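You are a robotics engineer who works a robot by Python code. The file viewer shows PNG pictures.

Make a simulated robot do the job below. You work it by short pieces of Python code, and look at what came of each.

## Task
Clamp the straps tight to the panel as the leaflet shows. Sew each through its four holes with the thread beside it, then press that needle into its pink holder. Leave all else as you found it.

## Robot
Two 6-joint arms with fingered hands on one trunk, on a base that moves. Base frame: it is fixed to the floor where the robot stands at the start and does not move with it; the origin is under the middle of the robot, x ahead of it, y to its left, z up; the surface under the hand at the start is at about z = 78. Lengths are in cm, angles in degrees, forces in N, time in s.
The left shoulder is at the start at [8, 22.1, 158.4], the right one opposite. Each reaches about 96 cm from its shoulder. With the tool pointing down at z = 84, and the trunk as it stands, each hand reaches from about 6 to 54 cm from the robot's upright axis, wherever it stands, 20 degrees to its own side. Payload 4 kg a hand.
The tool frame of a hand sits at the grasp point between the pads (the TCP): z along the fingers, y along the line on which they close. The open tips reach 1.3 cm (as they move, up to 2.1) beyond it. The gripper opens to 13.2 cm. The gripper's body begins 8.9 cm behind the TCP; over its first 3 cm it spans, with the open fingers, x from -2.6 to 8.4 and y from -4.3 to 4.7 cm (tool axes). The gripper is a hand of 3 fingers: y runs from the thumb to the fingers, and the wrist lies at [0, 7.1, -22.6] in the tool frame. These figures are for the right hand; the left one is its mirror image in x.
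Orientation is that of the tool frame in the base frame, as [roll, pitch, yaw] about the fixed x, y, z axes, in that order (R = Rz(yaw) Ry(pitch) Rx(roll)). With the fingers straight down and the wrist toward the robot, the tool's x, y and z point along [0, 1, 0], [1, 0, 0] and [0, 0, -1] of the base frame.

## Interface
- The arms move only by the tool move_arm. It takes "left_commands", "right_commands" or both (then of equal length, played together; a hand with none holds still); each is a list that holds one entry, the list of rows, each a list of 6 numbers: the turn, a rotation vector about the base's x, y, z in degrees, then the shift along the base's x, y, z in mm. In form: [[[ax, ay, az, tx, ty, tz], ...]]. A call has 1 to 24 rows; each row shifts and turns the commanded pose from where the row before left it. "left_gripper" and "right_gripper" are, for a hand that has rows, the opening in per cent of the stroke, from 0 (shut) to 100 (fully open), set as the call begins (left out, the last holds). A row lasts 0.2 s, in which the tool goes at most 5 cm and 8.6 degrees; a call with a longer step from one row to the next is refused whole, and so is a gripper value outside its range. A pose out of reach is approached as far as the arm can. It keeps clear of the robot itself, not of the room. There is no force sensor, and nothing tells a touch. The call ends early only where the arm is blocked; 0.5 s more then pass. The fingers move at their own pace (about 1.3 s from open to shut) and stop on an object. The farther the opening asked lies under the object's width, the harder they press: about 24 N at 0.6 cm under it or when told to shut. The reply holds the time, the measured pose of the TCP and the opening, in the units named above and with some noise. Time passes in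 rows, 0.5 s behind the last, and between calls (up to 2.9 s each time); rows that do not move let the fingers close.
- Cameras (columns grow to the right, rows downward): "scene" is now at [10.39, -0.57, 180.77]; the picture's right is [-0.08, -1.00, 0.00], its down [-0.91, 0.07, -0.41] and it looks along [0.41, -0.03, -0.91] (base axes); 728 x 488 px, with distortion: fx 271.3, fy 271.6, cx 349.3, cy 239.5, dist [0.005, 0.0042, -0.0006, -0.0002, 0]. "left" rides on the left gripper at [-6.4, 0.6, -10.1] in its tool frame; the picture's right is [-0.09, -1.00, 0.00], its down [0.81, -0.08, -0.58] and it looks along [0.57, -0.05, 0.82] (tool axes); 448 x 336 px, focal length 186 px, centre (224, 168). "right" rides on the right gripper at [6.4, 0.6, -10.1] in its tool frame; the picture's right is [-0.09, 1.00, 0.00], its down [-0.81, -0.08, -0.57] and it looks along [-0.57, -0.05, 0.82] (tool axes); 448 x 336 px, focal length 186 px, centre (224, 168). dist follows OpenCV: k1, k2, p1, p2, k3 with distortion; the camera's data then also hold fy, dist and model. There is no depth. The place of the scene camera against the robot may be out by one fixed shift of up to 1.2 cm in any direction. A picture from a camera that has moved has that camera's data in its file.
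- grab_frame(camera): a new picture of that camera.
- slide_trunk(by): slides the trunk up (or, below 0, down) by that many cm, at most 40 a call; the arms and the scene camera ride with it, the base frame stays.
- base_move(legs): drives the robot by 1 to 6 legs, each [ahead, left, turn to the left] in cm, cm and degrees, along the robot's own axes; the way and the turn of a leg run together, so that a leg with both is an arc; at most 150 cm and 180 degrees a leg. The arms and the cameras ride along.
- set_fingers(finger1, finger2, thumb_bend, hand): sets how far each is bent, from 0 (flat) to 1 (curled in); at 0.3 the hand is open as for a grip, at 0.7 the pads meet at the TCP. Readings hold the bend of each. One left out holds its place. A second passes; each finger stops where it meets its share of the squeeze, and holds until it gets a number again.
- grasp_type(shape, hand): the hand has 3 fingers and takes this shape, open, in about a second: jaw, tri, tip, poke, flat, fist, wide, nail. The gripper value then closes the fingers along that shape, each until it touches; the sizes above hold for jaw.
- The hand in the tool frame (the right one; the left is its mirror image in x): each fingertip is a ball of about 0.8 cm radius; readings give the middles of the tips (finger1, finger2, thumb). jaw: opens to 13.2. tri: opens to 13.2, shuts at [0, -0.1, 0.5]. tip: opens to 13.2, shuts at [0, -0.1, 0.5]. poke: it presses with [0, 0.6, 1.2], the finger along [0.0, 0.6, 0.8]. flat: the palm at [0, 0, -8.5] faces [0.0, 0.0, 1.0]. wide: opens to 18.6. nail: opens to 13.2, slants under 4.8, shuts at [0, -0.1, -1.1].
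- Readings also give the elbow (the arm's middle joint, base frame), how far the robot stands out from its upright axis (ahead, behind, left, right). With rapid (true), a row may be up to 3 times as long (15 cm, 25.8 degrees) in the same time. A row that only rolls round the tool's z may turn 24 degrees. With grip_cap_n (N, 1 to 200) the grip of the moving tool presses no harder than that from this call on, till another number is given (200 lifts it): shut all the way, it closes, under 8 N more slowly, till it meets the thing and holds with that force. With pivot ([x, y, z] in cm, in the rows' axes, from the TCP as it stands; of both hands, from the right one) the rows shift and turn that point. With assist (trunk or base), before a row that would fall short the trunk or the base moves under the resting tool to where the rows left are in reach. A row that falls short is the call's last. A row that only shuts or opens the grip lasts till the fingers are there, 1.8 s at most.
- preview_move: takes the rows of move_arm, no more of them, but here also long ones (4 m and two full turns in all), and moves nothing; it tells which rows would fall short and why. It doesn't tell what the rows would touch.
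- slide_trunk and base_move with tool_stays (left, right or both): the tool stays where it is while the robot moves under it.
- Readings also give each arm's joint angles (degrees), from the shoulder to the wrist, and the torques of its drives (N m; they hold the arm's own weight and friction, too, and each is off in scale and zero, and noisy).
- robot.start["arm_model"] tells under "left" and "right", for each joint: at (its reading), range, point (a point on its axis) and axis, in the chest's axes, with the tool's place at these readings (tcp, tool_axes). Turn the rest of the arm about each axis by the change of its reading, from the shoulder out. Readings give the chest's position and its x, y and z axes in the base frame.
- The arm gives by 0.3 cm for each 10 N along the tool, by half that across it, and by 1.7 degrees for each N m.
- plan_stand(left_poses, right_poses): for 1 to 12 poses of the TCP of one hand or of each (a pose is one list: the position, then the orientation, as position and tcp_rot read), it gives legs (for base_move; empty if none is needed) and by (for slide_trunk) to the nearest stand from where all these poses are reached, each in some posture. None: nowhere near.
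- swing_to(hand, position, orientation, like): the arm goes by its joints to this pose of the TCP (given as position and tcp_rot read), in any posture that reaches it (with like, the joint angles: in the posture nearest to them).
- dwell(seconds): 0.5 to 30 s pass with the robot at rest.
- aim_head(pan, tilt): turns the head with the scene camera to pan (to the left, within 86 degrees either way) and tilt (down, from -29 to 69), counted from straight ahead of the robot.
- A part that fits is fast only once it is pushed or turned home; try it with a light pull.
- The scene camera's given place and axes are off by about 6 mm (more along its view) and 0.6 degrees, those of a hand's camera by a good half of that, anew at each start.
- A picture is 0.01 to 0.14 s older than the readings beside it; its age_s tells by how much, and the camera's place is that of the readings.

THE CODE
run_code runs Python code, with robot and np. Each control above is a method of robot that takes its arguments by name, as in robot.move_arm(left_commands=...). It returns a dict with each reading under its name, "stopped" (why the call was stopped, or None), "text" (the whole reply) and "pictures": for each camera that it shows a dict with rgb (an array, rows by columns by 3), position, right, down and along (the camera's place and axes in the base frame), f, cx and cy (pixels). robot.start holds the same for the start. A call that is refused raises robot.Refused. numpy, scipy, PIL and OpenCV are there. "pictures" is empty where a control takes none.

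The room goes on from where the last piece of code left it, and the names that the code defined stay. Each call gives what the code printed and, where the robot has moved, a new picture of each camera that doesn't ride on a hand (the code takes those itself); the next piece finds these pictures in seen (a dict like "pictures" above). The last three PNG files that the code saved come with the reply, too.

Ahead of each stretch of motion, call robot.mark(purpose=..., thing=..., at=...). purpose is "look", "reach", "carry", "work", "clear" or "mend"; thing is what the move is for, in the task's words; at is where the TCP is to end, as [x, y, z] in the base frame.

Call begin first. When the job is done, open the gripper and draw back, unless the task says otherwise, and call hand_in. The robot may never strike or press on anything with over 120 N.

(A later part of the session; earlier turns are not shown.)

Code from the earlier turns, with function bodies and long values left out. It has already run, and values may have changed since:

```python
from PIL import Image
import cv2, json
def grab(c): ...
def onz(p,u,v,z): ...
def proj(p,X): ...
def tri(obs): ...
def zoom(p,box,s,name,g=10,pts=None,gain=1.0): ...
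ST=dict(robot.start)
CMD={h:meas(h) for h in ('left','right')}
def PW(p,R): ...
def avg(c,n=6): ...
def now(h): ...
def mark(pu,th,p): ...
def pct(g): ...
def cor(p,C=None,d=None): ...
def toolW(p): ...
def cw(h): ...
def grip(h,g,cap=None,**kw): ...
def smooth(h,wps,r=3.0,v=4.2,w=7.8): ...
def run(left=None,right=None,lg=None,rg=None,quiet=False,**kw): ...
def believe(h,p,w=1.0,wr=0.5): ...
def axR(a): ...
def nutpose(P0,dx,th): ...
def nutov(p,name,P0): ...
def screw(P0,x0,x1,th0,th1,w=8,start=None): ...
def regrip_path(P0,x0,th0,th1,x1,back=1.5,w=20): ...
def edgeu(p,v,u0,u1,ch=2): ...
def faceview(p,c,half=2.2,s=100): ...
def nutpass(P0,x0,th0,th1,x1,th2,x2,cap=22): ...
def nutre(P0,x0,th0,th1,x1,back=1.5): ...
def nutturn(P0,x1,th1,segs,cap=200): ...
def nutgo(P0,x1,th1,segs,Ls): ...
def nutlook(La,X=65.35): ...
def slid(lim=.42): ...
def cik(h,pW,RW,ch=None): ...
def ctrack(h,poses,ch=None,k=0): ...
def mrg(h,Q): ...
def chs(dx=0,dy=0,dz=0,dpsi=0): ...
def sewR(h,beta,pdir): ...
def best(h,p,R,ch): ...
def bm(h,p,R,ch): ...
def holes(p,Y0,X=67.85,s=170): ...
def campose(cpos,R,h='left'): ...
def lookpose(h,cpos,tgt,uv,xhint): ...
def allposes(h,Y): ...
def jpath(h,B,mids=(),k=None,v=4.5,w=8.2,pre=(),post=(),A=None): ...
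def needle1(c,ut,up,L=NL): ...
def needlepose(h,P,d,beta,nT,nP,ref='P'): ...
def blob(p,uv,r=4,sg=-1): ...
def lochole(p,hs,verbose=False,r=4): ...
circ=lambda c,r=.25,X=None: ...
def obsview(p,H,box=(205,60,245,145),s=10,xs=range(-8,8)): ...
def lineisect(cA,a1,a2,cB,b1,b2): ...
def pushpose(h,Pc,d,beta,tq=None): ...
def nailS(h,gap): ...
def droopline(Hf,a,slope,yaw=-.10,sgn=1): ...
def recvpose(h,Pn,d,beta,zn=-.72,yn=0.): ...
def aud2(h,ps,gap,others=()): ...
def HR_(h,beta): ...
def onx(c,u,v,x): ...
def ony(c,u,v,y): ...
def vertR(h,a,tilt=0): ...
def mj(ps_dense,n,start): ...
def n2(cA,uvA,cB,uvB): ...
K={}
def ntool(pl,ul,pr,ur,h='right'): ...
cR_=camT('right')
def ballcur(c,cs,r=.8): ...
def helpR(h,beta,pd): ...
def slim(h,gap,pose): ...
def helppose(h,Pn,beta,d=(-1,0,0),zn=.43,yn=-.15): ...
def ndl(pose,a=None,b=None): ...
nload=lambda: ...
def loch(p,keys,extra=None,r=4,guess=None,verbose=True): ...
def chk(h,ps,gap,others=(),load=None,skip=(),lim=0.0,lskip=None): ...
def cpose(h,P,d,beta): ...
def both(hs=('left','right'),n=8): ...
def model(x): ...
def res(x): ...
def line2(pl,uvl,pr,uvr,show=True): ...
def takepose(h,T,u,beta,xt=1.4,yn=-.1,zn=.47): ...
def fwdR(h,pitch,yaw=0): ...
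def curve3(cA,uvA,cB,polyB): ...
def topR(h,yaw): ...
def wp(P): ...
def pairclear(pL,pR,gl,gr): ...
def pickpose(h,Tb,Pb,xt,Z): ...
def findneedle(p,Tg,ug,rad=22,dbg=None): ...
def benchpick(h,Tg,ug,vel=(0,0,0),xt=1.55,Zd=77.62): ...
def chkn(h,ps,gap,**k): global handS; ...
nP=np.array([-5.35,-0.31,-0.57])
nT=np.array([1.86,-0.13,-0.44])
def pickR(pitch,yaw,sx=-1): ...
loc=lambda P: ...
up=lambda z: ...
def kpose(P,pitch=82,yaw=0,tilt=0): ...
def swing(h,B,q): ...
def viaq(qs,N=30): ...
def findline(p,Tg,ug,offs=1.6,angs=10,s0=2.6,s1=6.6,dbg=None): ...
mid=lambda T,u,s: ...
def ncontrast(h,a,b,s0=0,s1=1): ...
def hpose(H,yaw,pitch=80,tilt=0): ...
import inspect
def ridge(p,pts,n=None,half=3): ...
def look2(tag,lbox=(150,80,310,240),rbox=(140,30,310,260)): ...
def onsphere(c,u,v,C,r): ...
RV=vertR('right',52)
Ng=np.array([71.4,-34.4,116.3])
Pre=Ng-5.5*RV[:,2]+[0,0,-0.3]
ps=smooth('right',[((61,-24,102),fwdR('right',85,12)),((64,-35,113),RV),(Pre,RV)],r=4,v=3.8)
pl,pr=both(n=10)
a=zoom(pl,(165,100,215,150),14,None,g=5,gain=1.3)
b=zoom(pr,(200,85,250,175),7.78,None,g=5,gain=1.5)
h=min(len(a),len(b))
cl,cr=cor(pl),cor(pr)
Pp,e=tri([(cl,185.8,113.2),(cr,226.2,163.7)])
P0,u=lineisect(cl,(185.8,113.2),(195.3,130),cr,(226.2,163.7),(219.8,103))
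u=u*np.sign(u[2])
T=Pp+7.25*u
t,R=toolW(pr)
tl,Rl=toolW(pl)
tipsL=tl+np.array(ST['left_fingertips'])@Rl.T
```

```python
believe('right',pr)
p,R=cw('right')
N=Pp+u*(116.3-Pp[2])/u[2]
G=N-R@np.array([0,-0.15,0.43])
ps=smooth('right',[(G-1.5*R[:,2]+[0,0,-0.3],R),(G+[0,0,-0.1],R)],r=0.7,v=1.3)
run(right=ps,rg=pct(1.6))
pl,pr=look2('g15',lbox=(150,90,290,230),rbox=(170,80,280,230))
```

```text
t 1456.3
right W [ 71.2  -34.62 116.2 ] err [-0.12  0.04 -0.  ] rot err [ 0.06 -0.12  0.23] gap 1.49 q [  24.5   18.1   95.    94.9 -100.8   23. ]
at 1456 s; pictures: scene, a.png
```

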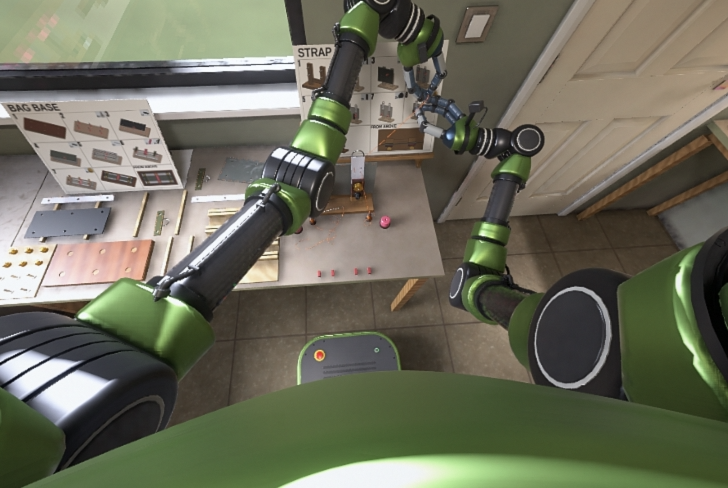

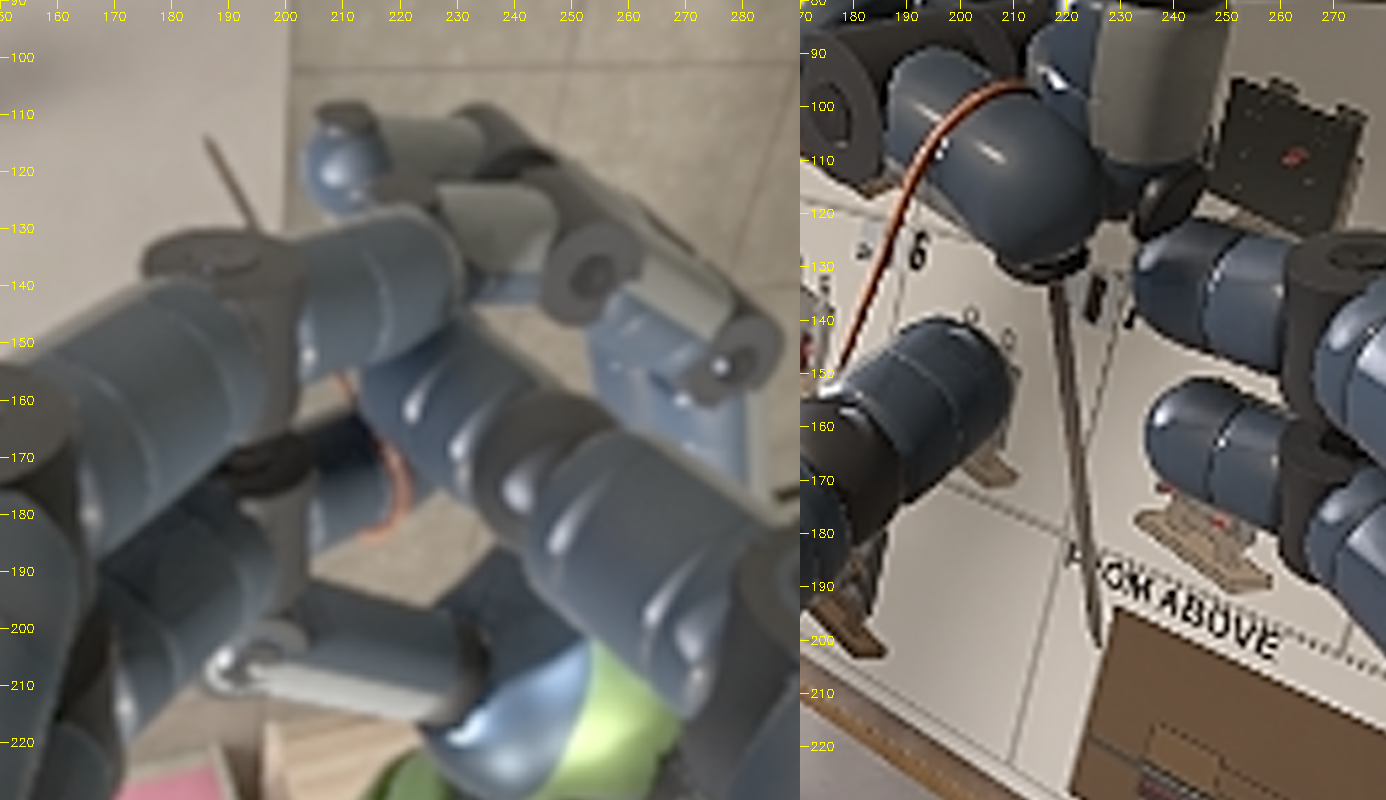

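```python
cl,cr=cor(pl),cor(pr)
a=zoom(pl,(175,105,205,135),20,None,g=5,gain=1.3);b=zoom(pr,(210,180,240,210),20,None,g=5,gain=1.4);Image.fromarray(np.hstack([a,b])).save('a.png')
Pp2,e=tri([(cl,185.8,113.5),(cr,226.2,201.5)]);print(Pp2,e)
Pp3,e=tri([(cor(K['g14r']),226.2,163.7),(cr,226.2,201.5)]);print(Pp3,e)
t,R=toolW(pr)
for Q in (Pp2,Pp3): print('tool P',R.T@(Q-t),'T',R.T@(Q+7.25*u-t))
print(t+np.array(ST['right_fingertips'])@R.T)
tl,Rl=toolW(pl);print(tl+np.array(ST['left_fingertips'])@Rl.T)
for zz in (0.2,0.43,0.7): print(zz,onz(cR_,226.2,201.5,zz),onz(cR_,218.2,134,zz))
```

```text
[ 71.62 -34.17 111.1 ] [[-0.3, 0.2], [0.4, 0.0]]
[ 71.41 -34.38 111.39] [[-0.4, -0.0], [0.6, 0.0]]
tool P [-5.09 -0.08  0.6 ] T [ 2.15 -0.08  0.42]
tool P [-4.8  -0.04  0.31] T [ 2.45 -0.04  0.13]
[[ 72.65 -35.46 117.38]
 [ 72.68 -35.45 114.93]
 [ 70.39 -33.01 116.19]]
[[ 73.17 -34.58 118.83]
 [ 70.78 -34.73 119.12]
 [ 71.94 -35.09 119.19]]
0.2 [-4.68 -0.08  0.2 ] [ 1.37 -0.06  0.2 ]
0.43 [-4.92 -0.1   0.43] [ 1.27 -0.08  0.43]
0.7 [-5.19 -0.12  0.7 ] [ 1.14 -0.11  0.7 ]
at 1456 s; pictures: a.png
```

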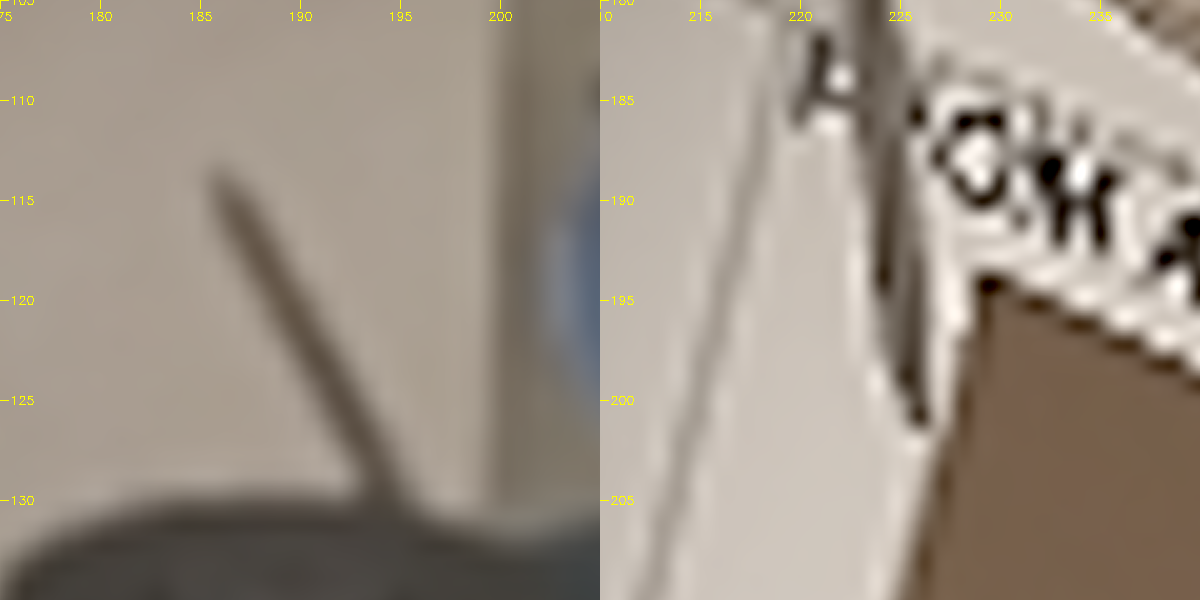

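```python
p,R=cw('right')
run(right=[PW(p+0.08*R[:,2]+[0,0,0.2],R)],quiet=True)
grip('right',0,cap=5);run(right=[CMD['right']]*2,quiet=True);print(ST['right_fingertips'],ST['right_finger_gap'])
pl,pr=look2('g16',lbox=(150,90,290,230),rbox=(170,80,280,230))
```

```text
t 1462.1 gap 0.0 [[1.13, 0.66, 0.5], [-1.16, 0.43, 0.45], [0.0, -0.41, 0.35]] [0.71, 0.71, 0.7]
[[1.13, 0.66, 0.5], [-1.16, 0.43, 0.45], [0.0, -0.41, 0.35]] 0.0
at 1463 s; pictures: scene, a.png
```

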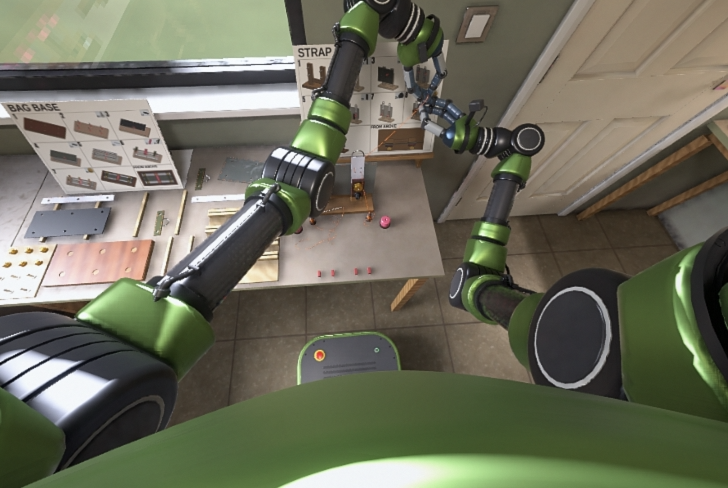

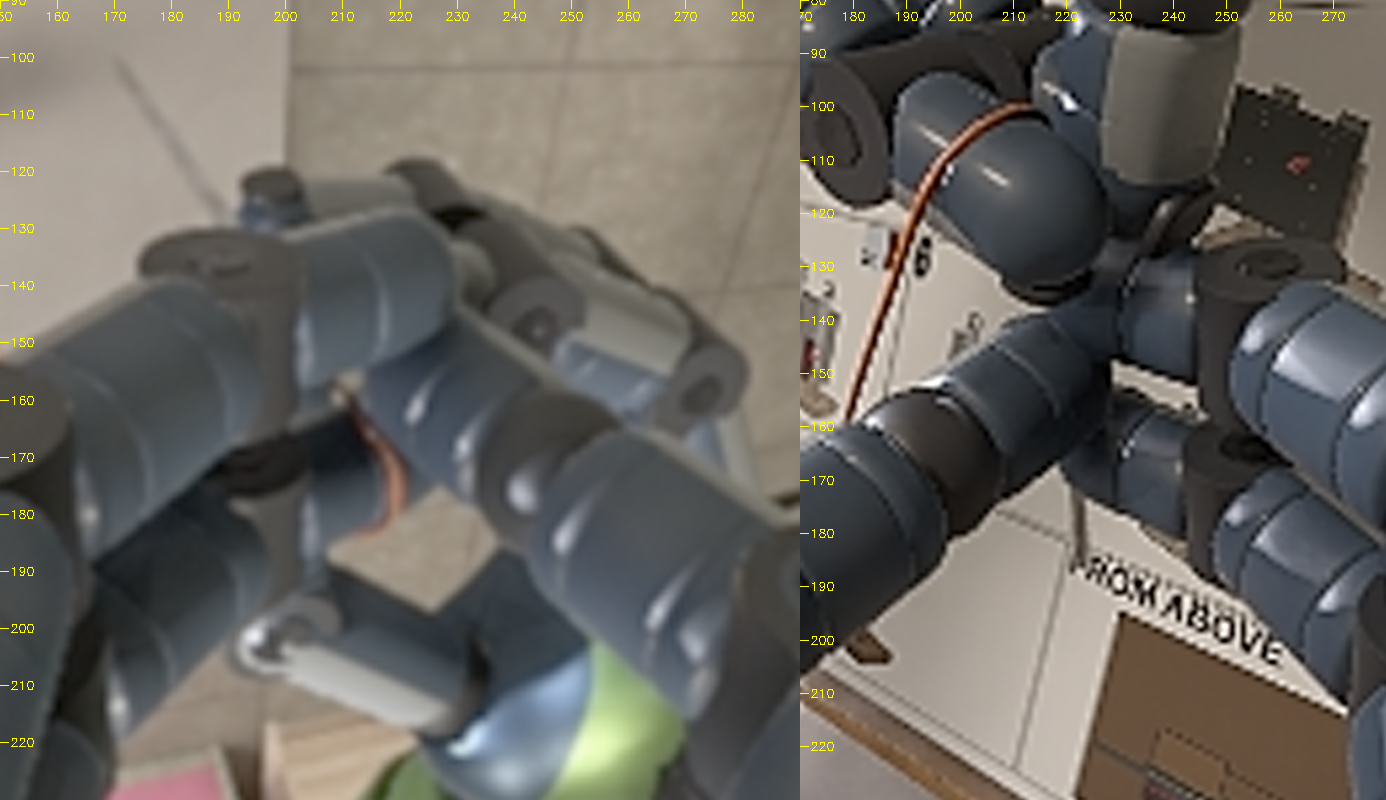

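```python
grip('right',1.6,cap=5);run(right=[CMD['right']]*3,quiet=True)
pl,pr=both(n=14);K['g17l'],K['g17r']=pl,pr
cl,cr=cor(pl),cor(pr);t,R=toolW(pr);tips=t+np.array(ST['right_fingertips'])@R.T
print(proj(cl,tips));print(ST['right_fingertips'])
tl,Rl=toolW(pl);tipsL=tl+np.array(ST['left_fingertips'])@Rl.T;print(proj(cr,tipsL))
a=zoom(pl,(165,95,235,145),14,None,g=5,gain=1.4,pts=None);b=zoom(pr,(185,85,255,210),5.6,None,g=5,gain=1.6);h=min(len(a),len(b))
def circ(im,c,box,s,C,r=0.8,col=(0,255,0)):
    uv=proj(c,C);d=np.linalg.norm(C-c['position']);z=(C-c['position'])@c['along'];rr=c['f']*r/z*(d/z)**0.5
    cv2.circle(im,(int((uv[0]-box[0])*s),int((uv[1]-box[1])*s)),int(rr*s),col,1)
for C in tips[:2]: circ(a,cl,(165,95),14,C)
for C in tipsL: circ(b,cr,(185,85),5.6,C)
for C in tips: circ(b,cr,(185,85),5.6,C,col=(255,0,0))
Image.fromarray(np.hstack([a[:h],b[:h]])).save('a.png')
```

```text
t 1467.3 gap 1.66 [[1.18, 2.14, 0.54], [-1.2, 1.62, 0.6], [0.01, -1.67, 0.43]] [0.62, 0.65, 0.66]
[[227.14 132.72]
 [214.81 118.48]
 [187.3  153.03]]
[[1.18, 1.68, 0.54], [-1.2, 1.62, 0.6], [0.01, -1.67, 0.43]]
[[232.01 113.92]
 [209.03 123.35]
 [226.39 114.03]]
at 1469 s; pictures: scene, a.png
```

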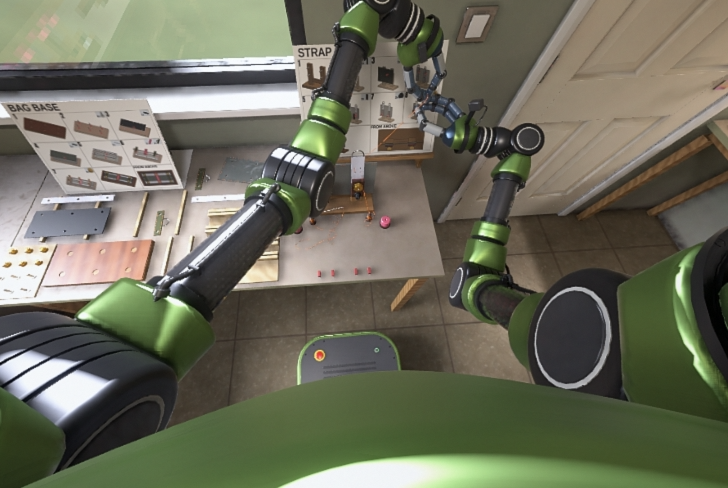

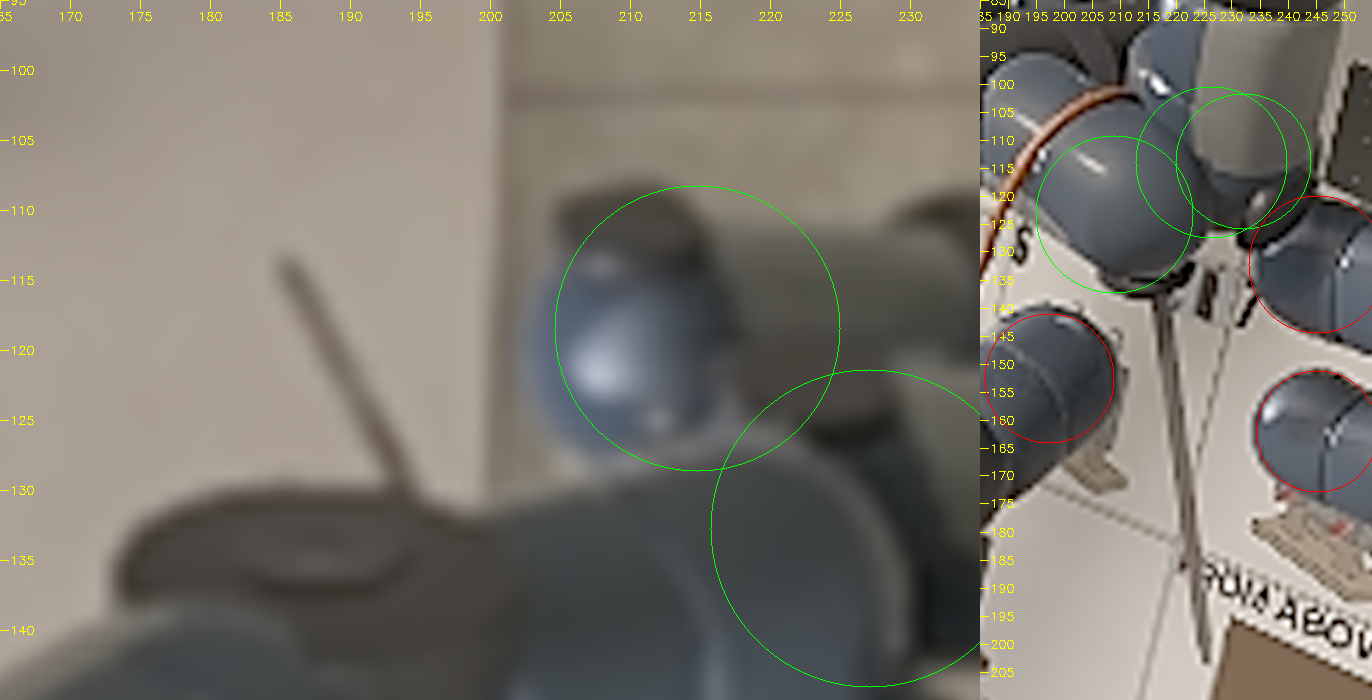

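```python
from scipy.optimize import least_squares
zoom(pr,(190,95,240,145),16,'a.png',g=5,gain=2.0)
def shifted(c,d):
    q=dict(c);q['position']=c['position']+d;return q
f=lambda d:np.r_[proj(shifted(cl,d),tips[1])-[212.4,119.3],proj(cr,tipsL[1]+d)-[211.5,121.5],d*1.5]
s=least_squares(f,np.zeros(3));d=s.x;print(d,f(d))
cl2=shifted(cl,d)
for cc in (cl,cl2):
    Q,e=tri([(cc,184.7,113.0),(cr,225.6,203.5)]);P0,uu=lineisect(cc,(184.7,113),(194.6,130),cr,(225.6,203.5),(217.5,138));uu*=np.sign(uu[2])
    a=R.T@(Q-t);b=R.T@uu;print(e,a,b,[(a+b*(x-a[0])/b[0]).round(2) for x in (-1.2,0,1.2)],a+7.25*b)
# earlier close view against far view, right camera only
print(tri([(cor(K['g14r']),226.2,163.7),(cr,225.6,203.5)]))
```

```text
[ 0.09 -0.14  0.1 ] [ 0.23 -0.19  0.19 -0.01  0.14 -0.21  0.15]
[[0.5, -0.4], [-0.7, -0.0]] [-5.31 -0.24  0.59] [ 1.    0.   -0.04] [array([-1.2 , -0.22,  0.42]), array([ 0.  , -0.22,  0.38]), array([ 1.2 , -0.21,  0.33])] [ 1.93 -0.21  0.3 ]
[[-0.1, 0.1], [0.2, 0.0]] [-5.27 -0.16  0.54] [ 1.    0.   -0.04] [array([-1.2 , -0.14,  0.38]), array([ 0.  , -0.14,  0.33]), array([ 1.2 , -0.13,  0.28])] [ 1.97 -0.13  0.25]
(array([ 72.45, -33.51, 110.48]), [[-0.2, -0.0], [0.2, 0.0]])
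at 1469 s; pictures: a.png
```

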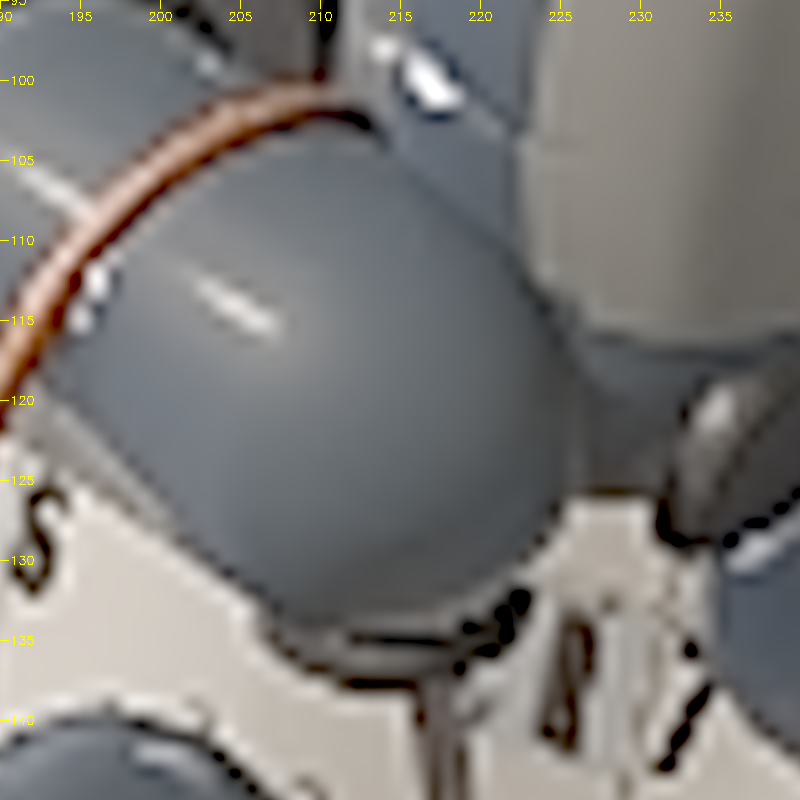

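```python
p,R=cw('right')
run(right=[PW(p-0.03*R[:,2]+[0,0,-0.38],R)]*2,rg=pct(1.0),quiet=True);print(ST['right_fingertips'])
pr=avg('right',3);zoom(pr,(170,80,280,230),5,'b.png',g=10,gain=1.5)
grip('right',0,cap=5);run(right=[CMD['right']]*1,quiet=True);print(ST['right_fingertips'],ST['right_finger_gap'])
pl,pr=look2('g18',lbox=(150,90,290,230),rbox=(170,80,280,230))
```

```text
[[1.26, 1.25, 0.4], [-1.15, 1.21, 0.54], [0.03, -1.21, 0.35]]
t 1474.2 gap 0.01 [[1.23, 0.42, 0.49], [-1.21, 0.39, 0.37], [0.0, -0.37, 0.23]] [0.72, 0.72, 0.71]
[[1.23, 0.42, 0.49], [-1.22, 0.44, 0.31], [0.0, -0.37, 0.23]] 0.01
at 1475 s; pictures: scene, b.png, a.png
```

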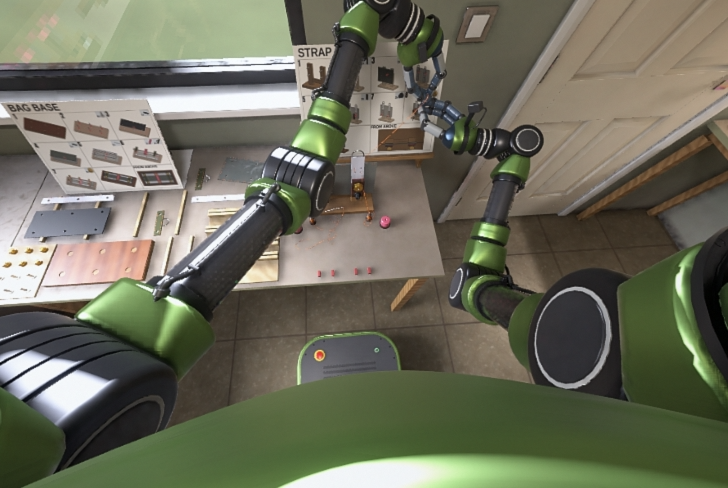

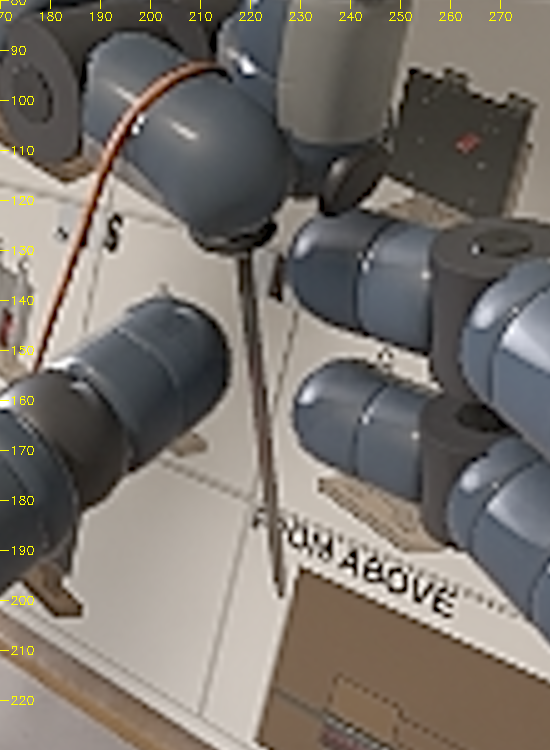

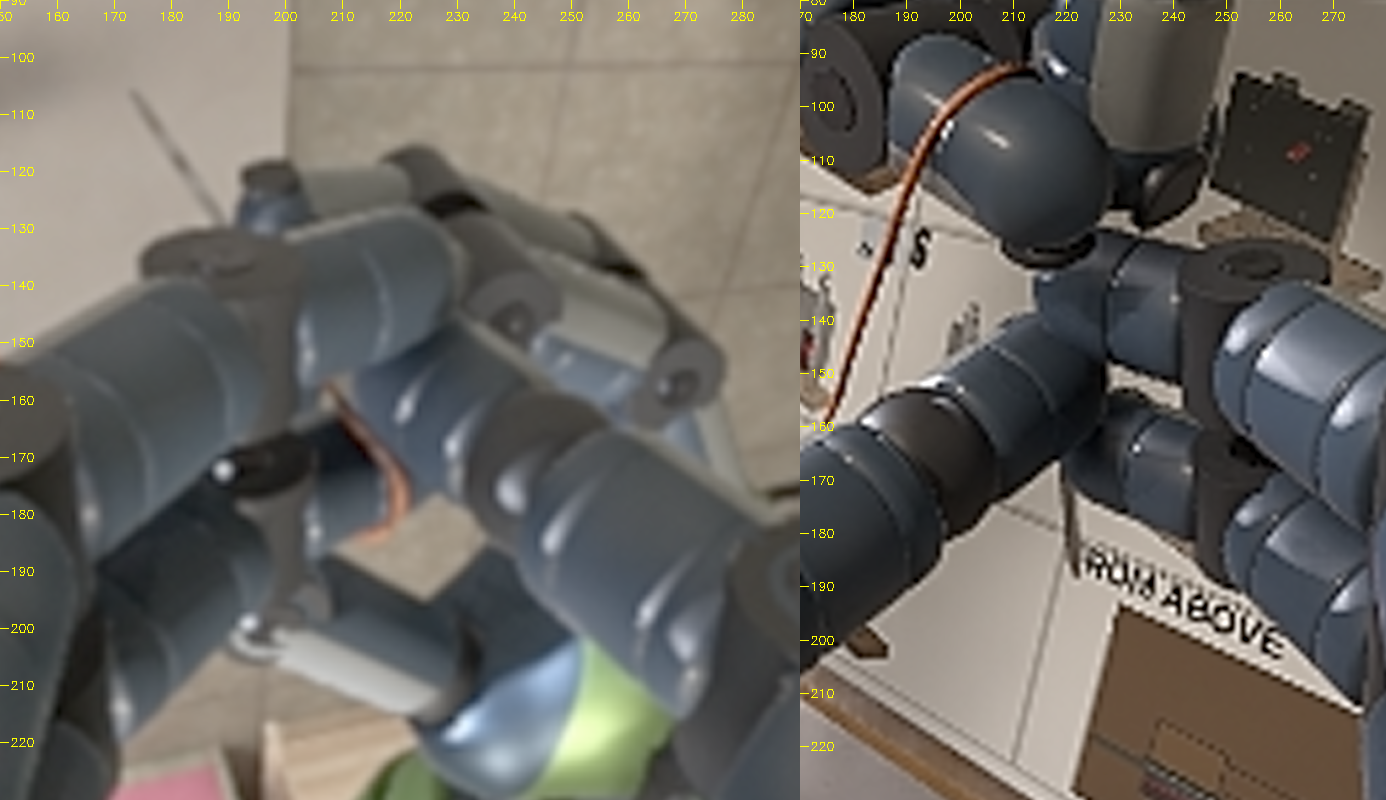

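```python
p,R=cw('right')
grip('right',1.0,cap=5)
run(right=[PW(p+0.27*R[:,2],R)]*6,quiet=True)
def swingcheck(n=8,box=(215,185,235,212)):
    out=[]
    for i in range(n):
        a=grab('right')['rgb'].astype(float).mean(2)[box[1]:box[3],box[0]:box[2]];out.append(a)
    return np.array(out).std(0).max().round(1)
pl,pr=look2('g19',lbox=(150,90,290,230),rbox=(170,80,280,230));print(ST['right_fingertips'])
```

```text
t 1478.6 gap 0.95 [[1.24, 1.23, 0.58], [-1.27, 1.3, 0.46], [-0.01, -1.46, 0.38]] [0.67, 0.67, 0.67]
[[1.24, 1.23, 0.58], [-1.28, 1.28, 0.51], [-0.01, -1.46, 0.38]]
at 1480 s; pictures: scene, a.png
```

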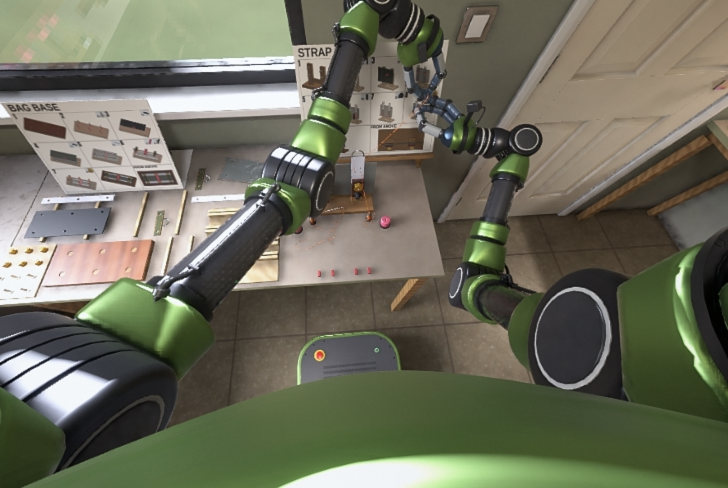

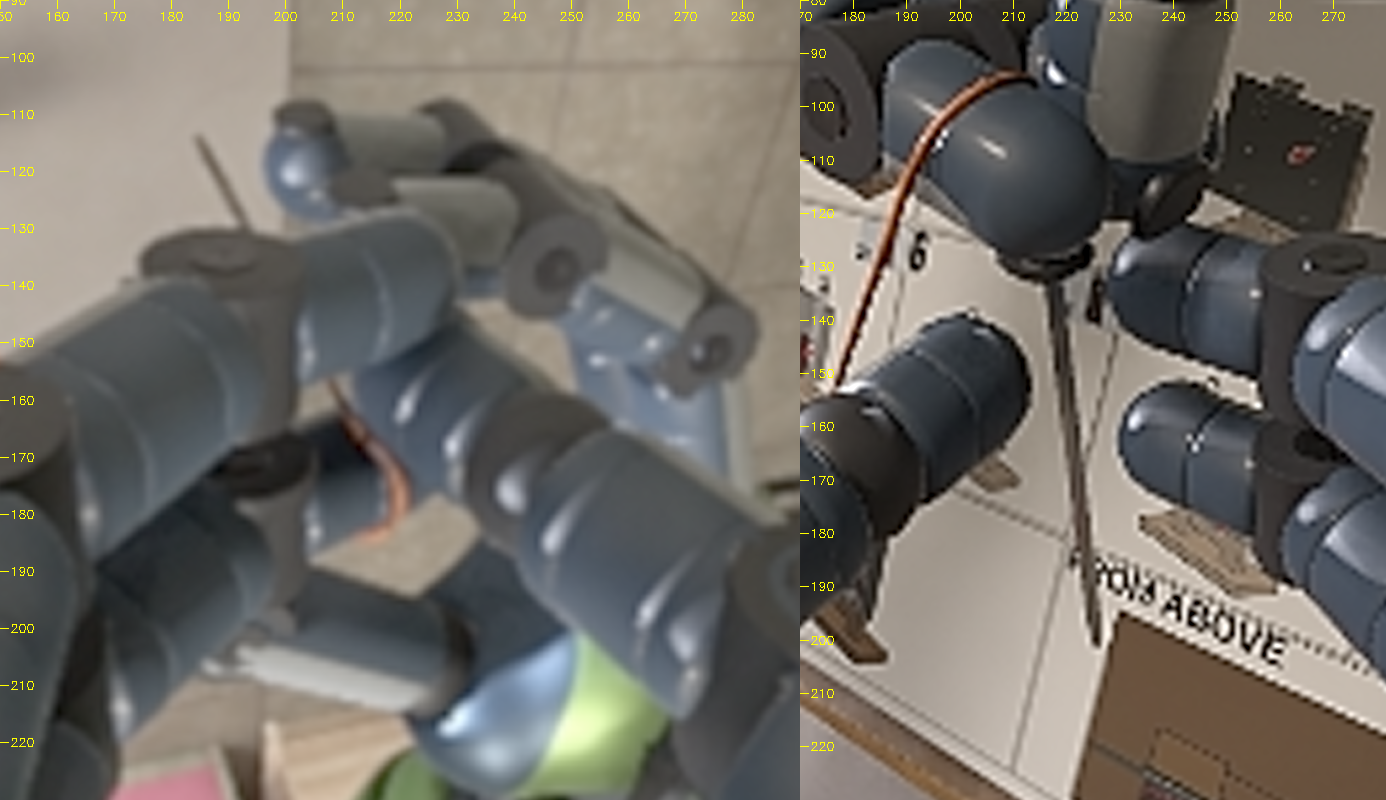

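```python
pl,pr=both(n=12);K['g20l'],K['g20r']=pl,pr
cl,cr=cor(pl),cor(pr);t,R=toolW(pr);tips=t+np.array(ST['right_fingertips'])@R.T;print(proj(shifted(cl,d),tips))
def darkline(p,a,b,half=3):
    g=p['rgb'].mean(2);out=[]
    for v in range(int(a[1]),int(b[1])+1):
        u0=np.interp(v,[a[1],b[1]],[a[0],b[0]]);us=np.arange(int(round(u0))-half,int(round(u0))+half+1);w=np.clip(g[v,us].max()-g[v,us],0,None)**2;out.append(((us*w).sum()/w.sum(),v))
    out=np.array(out);k=np.polyfit(out[:,1],out[:,0],1);return lambda v:(np.polyval(k,v),v)
fl=darkline(pl,(186,116),(193,128));fr=darkline(pr,(218,138),(222,175));print(fl(113.5),fl(128),fr(138),fr(201))
for cc in (cl,shifted(cl,d)):
    Q,e=tri([(cc,*fl(113.5)),(cr,225.7,201.3)]);P0,uu=lineisect(cc,fl(113.5),fl(128),cr,(225.7,201.3),fr(138));uu*=np.sign(uu[2])
    a=R.T@(Q-t);b=R.T@uu;print(e,a,b,[(a+b*(x-a[0])/b[0]).round(2) for x in (-1.2,0,1.2)],a+7.25*b)
zoom(pl,(175,100,225,140),16,'a.png',g=5,gain=1.3)
```

```text
[[214.85 131.73]
 [205.54 117.56]
 [184.11 146.81]]
(np.float64(184.3038599535609), 113.5) (np.float64(192.08563553316753), 128) (np.float64(218.15171335724258), 138) (np.float64(225.48637389528136), 201)
[[0.8, -0.7], [-1.2, -0.0]] [-4.79 -0.23  0.34] [1.   0.   0.02] [array([-1.2 , -0.22,  0.43]), array([ 0.  , -0.22,  0.46]), array([ 1.2 , -0.22,  0.49])] [ 2.45 -0.22  0.52]
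[[0.2, -0.1], [-0.2, -0.0]] [-4.75 -0.15  0.3 ] [1.   0.   0.02] [array([-1.2 , -0.14,  0.38]), array([ 0.  , -0.14,  0.41]), array([ 1.2 , -0.14,  0.44])] [ 2.49 -0.14  0.47]
at 1483 s; pictures: a.png
```

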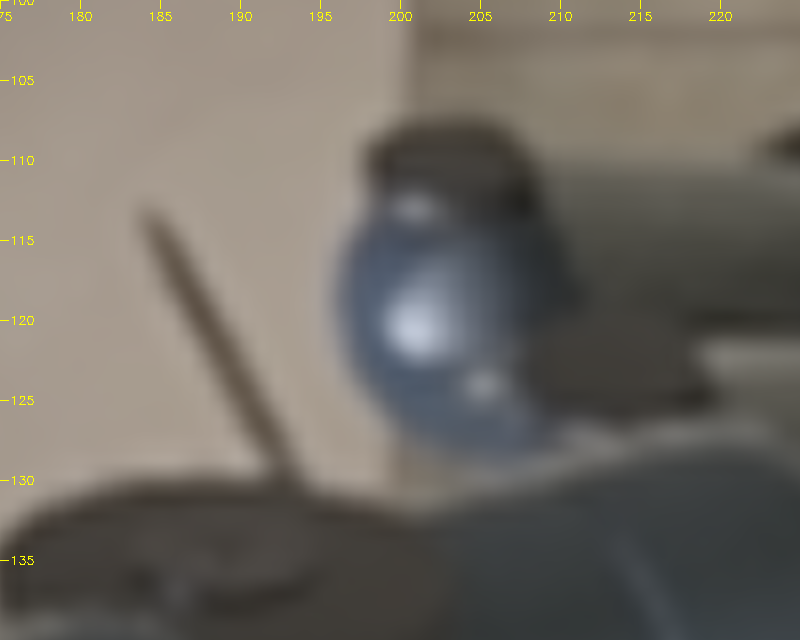

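```python
p,R=cw('right')
run(right=[PW(p+0.25*R[:,2]-0.05*R[:,1]+[0,0,0.15],R)]*2,quiet=True)
pr=avg('right',3);zoom(pr,(170,80,280,230),5,'b.png',g=10,gain=1.5)
grip('right',0,cap=4);run(right=[CMD['right']]*1,quiet=True);print(ST['right_fingertips'],ST['right_finger_gap'])
pl,pr=look2('g21',lbox=(150,90,290,230),rbox=(170,80,280,230))
```

```text
t 1488.2 gap 0.01 [[1.19, 0.4, 0.51], [-1.22, 0.38, 0.43], [0.0, -0.55, 0.29]] [0.71, 0.72, 0.71]
[[1.19, 0.4, 0.51], [-1.22, 0.38, 0.43], [0.0, -0.55, 0.29]] 0.01
at 1489 s; pictures: scene, b.png, a.png
```

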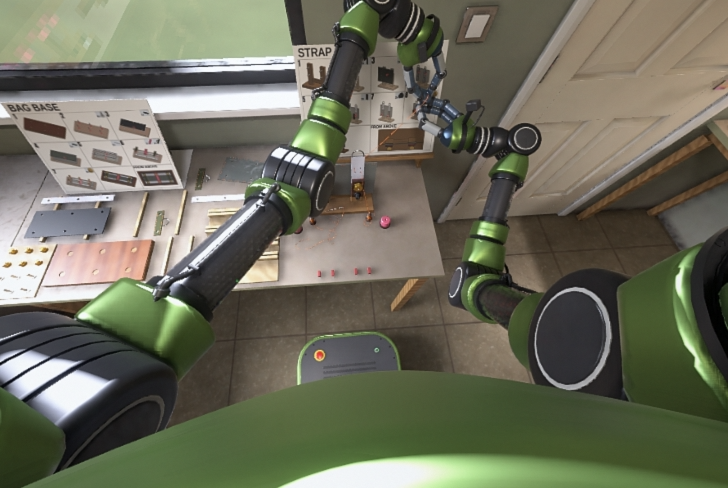

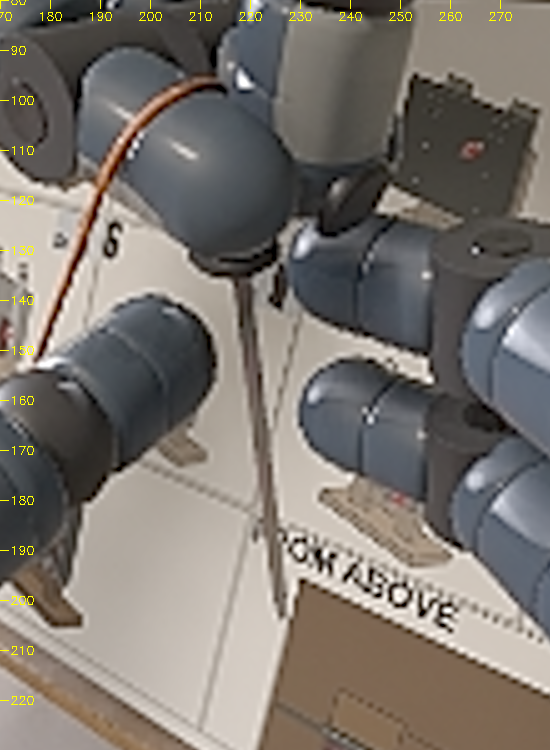

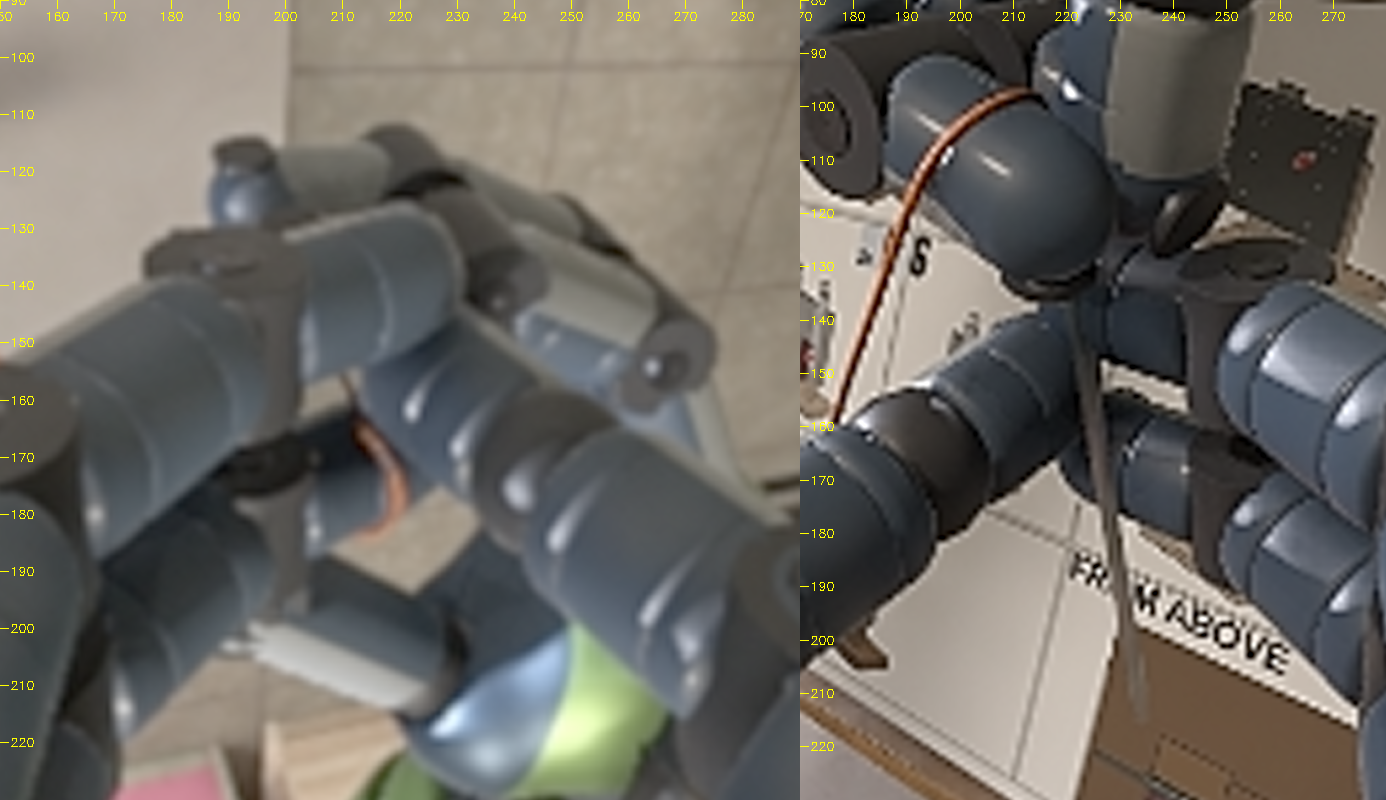

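```python
p,R=cw('right')
grip('right',0.9,cap=5)
run(right=[PW(p-0.1*R[:,2],R)]*6,quiet=True)
def ndepth():
    pl,pr=both(n=10);cl,cr=cor(pl),cor(pr);t,R=toolW(pr)
    g=pl['rgb'].mean(2);u0=178+np.argmin(g[122,178:194]);fl=darkline(pl,(u0-3.2,116),(u0+3.2,128));
    g=pr['rgb'].mean(2);u1=214+np.argmin(g[170,214:229]);fr=darkline(pr,(u1-3.4,141),(u1+0.6,175))
    P0,uu=lineisect(shifted(cl,d),fl(116),fl(128),cr,fr(175),fr(141));uu*=np.sign(uu[2]);a=R.T@(P0-t);b=R.T@uu
    print(fl(116),fr(141),fr(200),[(a+b*(x-a[0])/b[0]).round(2) for x in (-4.8,-1.2,0,1.2)])
    A=zoom(pl,(150,90,290,230),5,None,gain=1.4);B=zoom(pr,(170,80,280,230),700/150,None,gain=1.4);h=min(len(A),len(B));Image.fromarray(np.hstack([A[:h],B[:h]])).save('a.png');return pl,pr
pl,pr=ndepth();print(ST['right_fingertips'])
```

```text
t 1493.3 gap 0.91 [[1.23, 1.51, 0.49], [-1.21, 1.23, 0.58], [0.0, -1.35, 0.44]] [0.66, 0.67, 0.67]
(np.float64(185.96555805936717), 116) (np.float64(219.4441547544286), 141) (np.float64(226.77509334973706), 200) [array([-4.8 ,  0.02, -0.2 ]), array([-1.2 ,  0.01, -0.23]), array([ 0.  ,  0.  , -0.24]), array([ 1.2 , -0.  , -0.25])]
[[1.21, 1.22, 0.44], [-1.21, 1.23, 0.58], [0.0, -1.35, 0.44]]
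at 1495 s; pictures: scene, a.png
```

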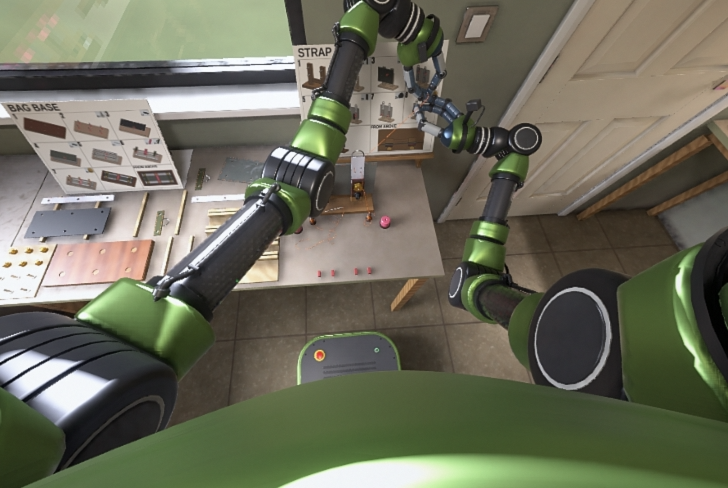

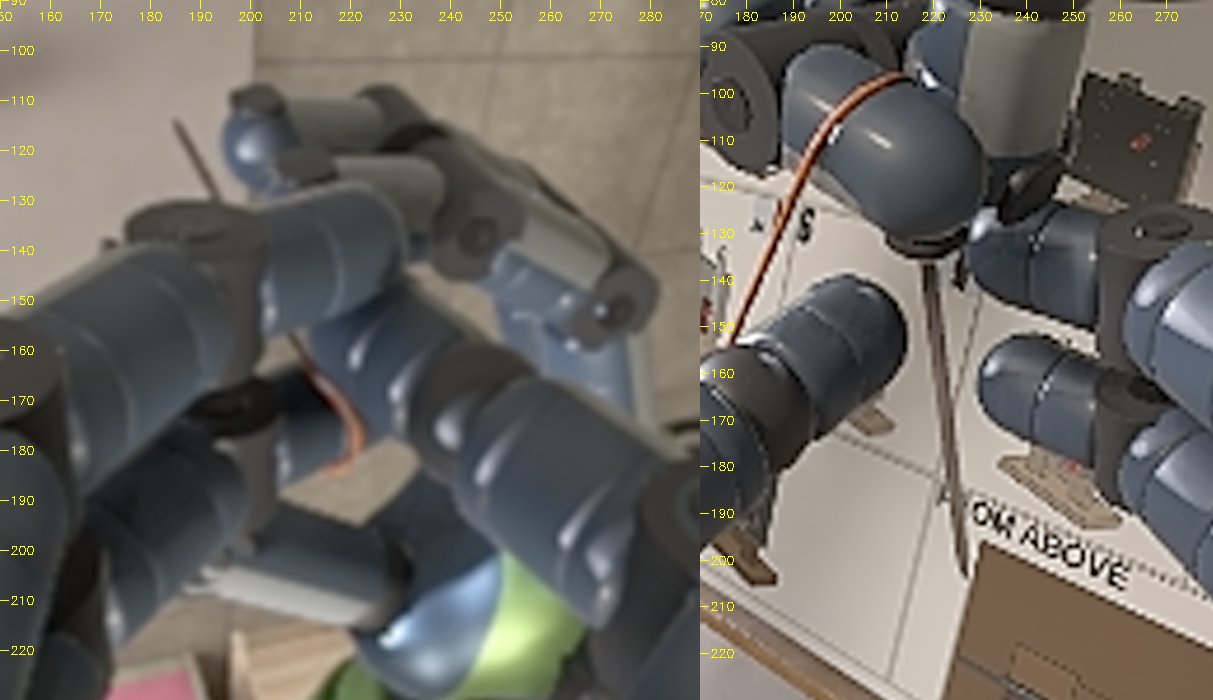

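```python
def tipend(p,fn,v0,v1):
    """row where a dark line ends, scanning from v0 to v1"""
    g=p['rgb'].mean(2).astype(np.float32);vs=np.arange(v0,v1,0.25*np.sign(v1-v0));s=[]
    for v in vs:
        u=fn(v)[0];x=np.array([[u-3,u,u+3]],np.float32);y=np.full((1,3),v,np.float32);a=cv2.remap(g,x,y,cv2.INTER_LINEAR)[0];s.append((a[0]+a[2])/2-a[1])
    s=np.array(s);i=np.where(s<0.3*np.median(s[:8]))[0];return fn(vs[i[0]])
def pdepth(pl,pr,vr):
    cl,cr=cor(pl),cor(pr);t,R=toolW(pr)
    g=pl['rgb'].mean(2);u0=178+np.argmin(g[122,178:194]);fl=darkline(pl,(u0-3.2,116),(u0+3.2,128));el=tipend(pl,fl,121,106)
    g=pr['rgb'].mean(2);u1=214+np.argmin(g[170,214:229]);fr=darkline(pr,(u1-3.4,141),(u1+0.6,175));er=fr(vr)
    Q,e=tri([(shifted(cl,d),*el),(cr,*er)]);print(np.round(el,1),np.round(er,1),e,R.T@(Q-t),'up',R.T@[0,0,1])
for k,vr in (('g15',201.6),('g17',203.5),('g20',201.3)): pdepth(K[k+'l'],K[k+'r'],vr)
pdepth(pl,pr,203.8)
zoom(pr,(215,185,240,210),24,'a.png',g=5,gain=1.4)
```

```text
[185.7 113.5] [226.1 201.6] [[-0.9, 0.8], [1.3, 0.0]] [-5.07 -0.01  0.56] up [1. 0. 0.]
[185. 113.] [225.4 203.5] [[-0.3, 0.2], [0.4, 0.0]] [-5.26 -0.16  0.53] up [ 1. -0.  0.]
[184. 113.] [225.5 201.3] [[0.0, -0.0], [-0.1, -0.0]] [-4.79 -0.15  0.34] up [ 1. -0.  0.]
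[184.6 113.5] [227.2 203.8] [[-0.3, 0.3], [0.5, 0.0]] [-4.83  0.03  0.08] up [ 1. -0.  0.]
at 1495 s; pictures: a.png
```

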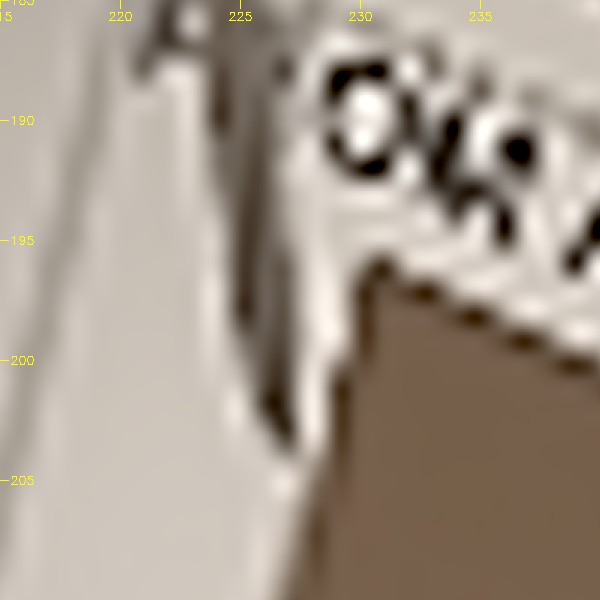

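```python
p,R=cw('right')
run(right=[PW(p-0.27*R[:,2]+0.07*R[:,1],R)]*2,quiet=True)
pl,pr=both(n=10)
g=pr['rgb'].mean(2);u1=214+np.argmin(g[170,214:229]);fr=darkline(pr,(u1-3.4,141),(u1+0.6,175))
zoom(pr,(215,185,240,210),24,'a.png',g=5,gain=1.4)
for vr in (201,202,203): pdepth(pl,pr,vr)
```

```text
[184.6 113.8] [225.5 201. ] [[-0.6, 0.5], [0.9, 0.0]] [-4.74 -0.07  0.31] up [ 1. -0.  0.]
[184.6 113.8] [225.6 202. ] [[-0.5, 0.5], [0.8, 0.0]] [-4.82 -0.07  0.27] up [ 1. -0.  0.]
[184.6 113.8] [225.7 203. ] [[-0.5, 0.4], [0.8, 0.0]] [-4.9  -0.07  0.23] up [ 1. -0.  0.]
at 1499 s; pictures: scene, a.png
```

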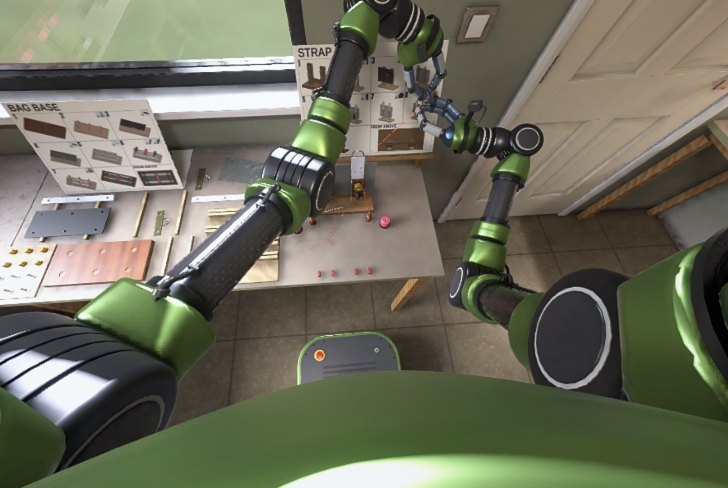

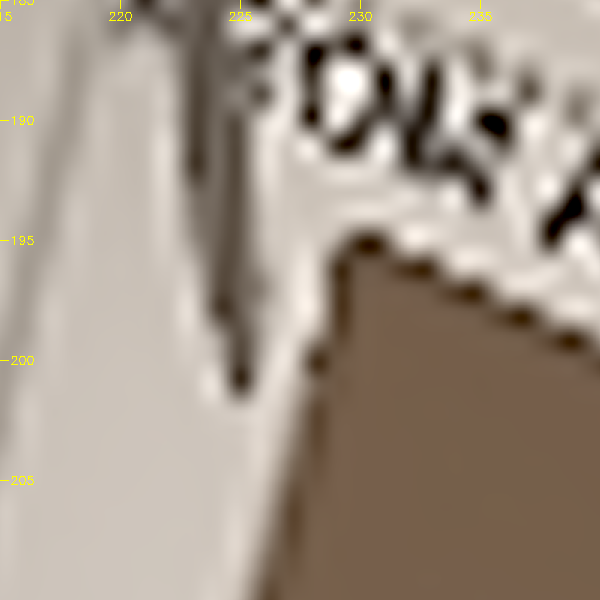

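```python
grip('right',0.05,cap=5);run(right=[CMD['right']]*1,quiet=True);print(ST['right_fingertips'],ST['right_finger_gap'])
pl,pr=look2('g22',lbox=(150,90,290,230),rbox=(170,80,280,230))
```

```text
t 1502.9 gap 0.0 [[1.28, 0.76, 0.48], [-1.24, 0.56, 0.45], [0.03, -0.73, 0.48]] [0.7, 0.71, 0.7]
[[1.14, 0.53, 0.37], [-1.16, 0.38, 0.52], [-0.02, -0.4, 0.3]] 0.0
at 1504 s; pictures: scene, a.png
```

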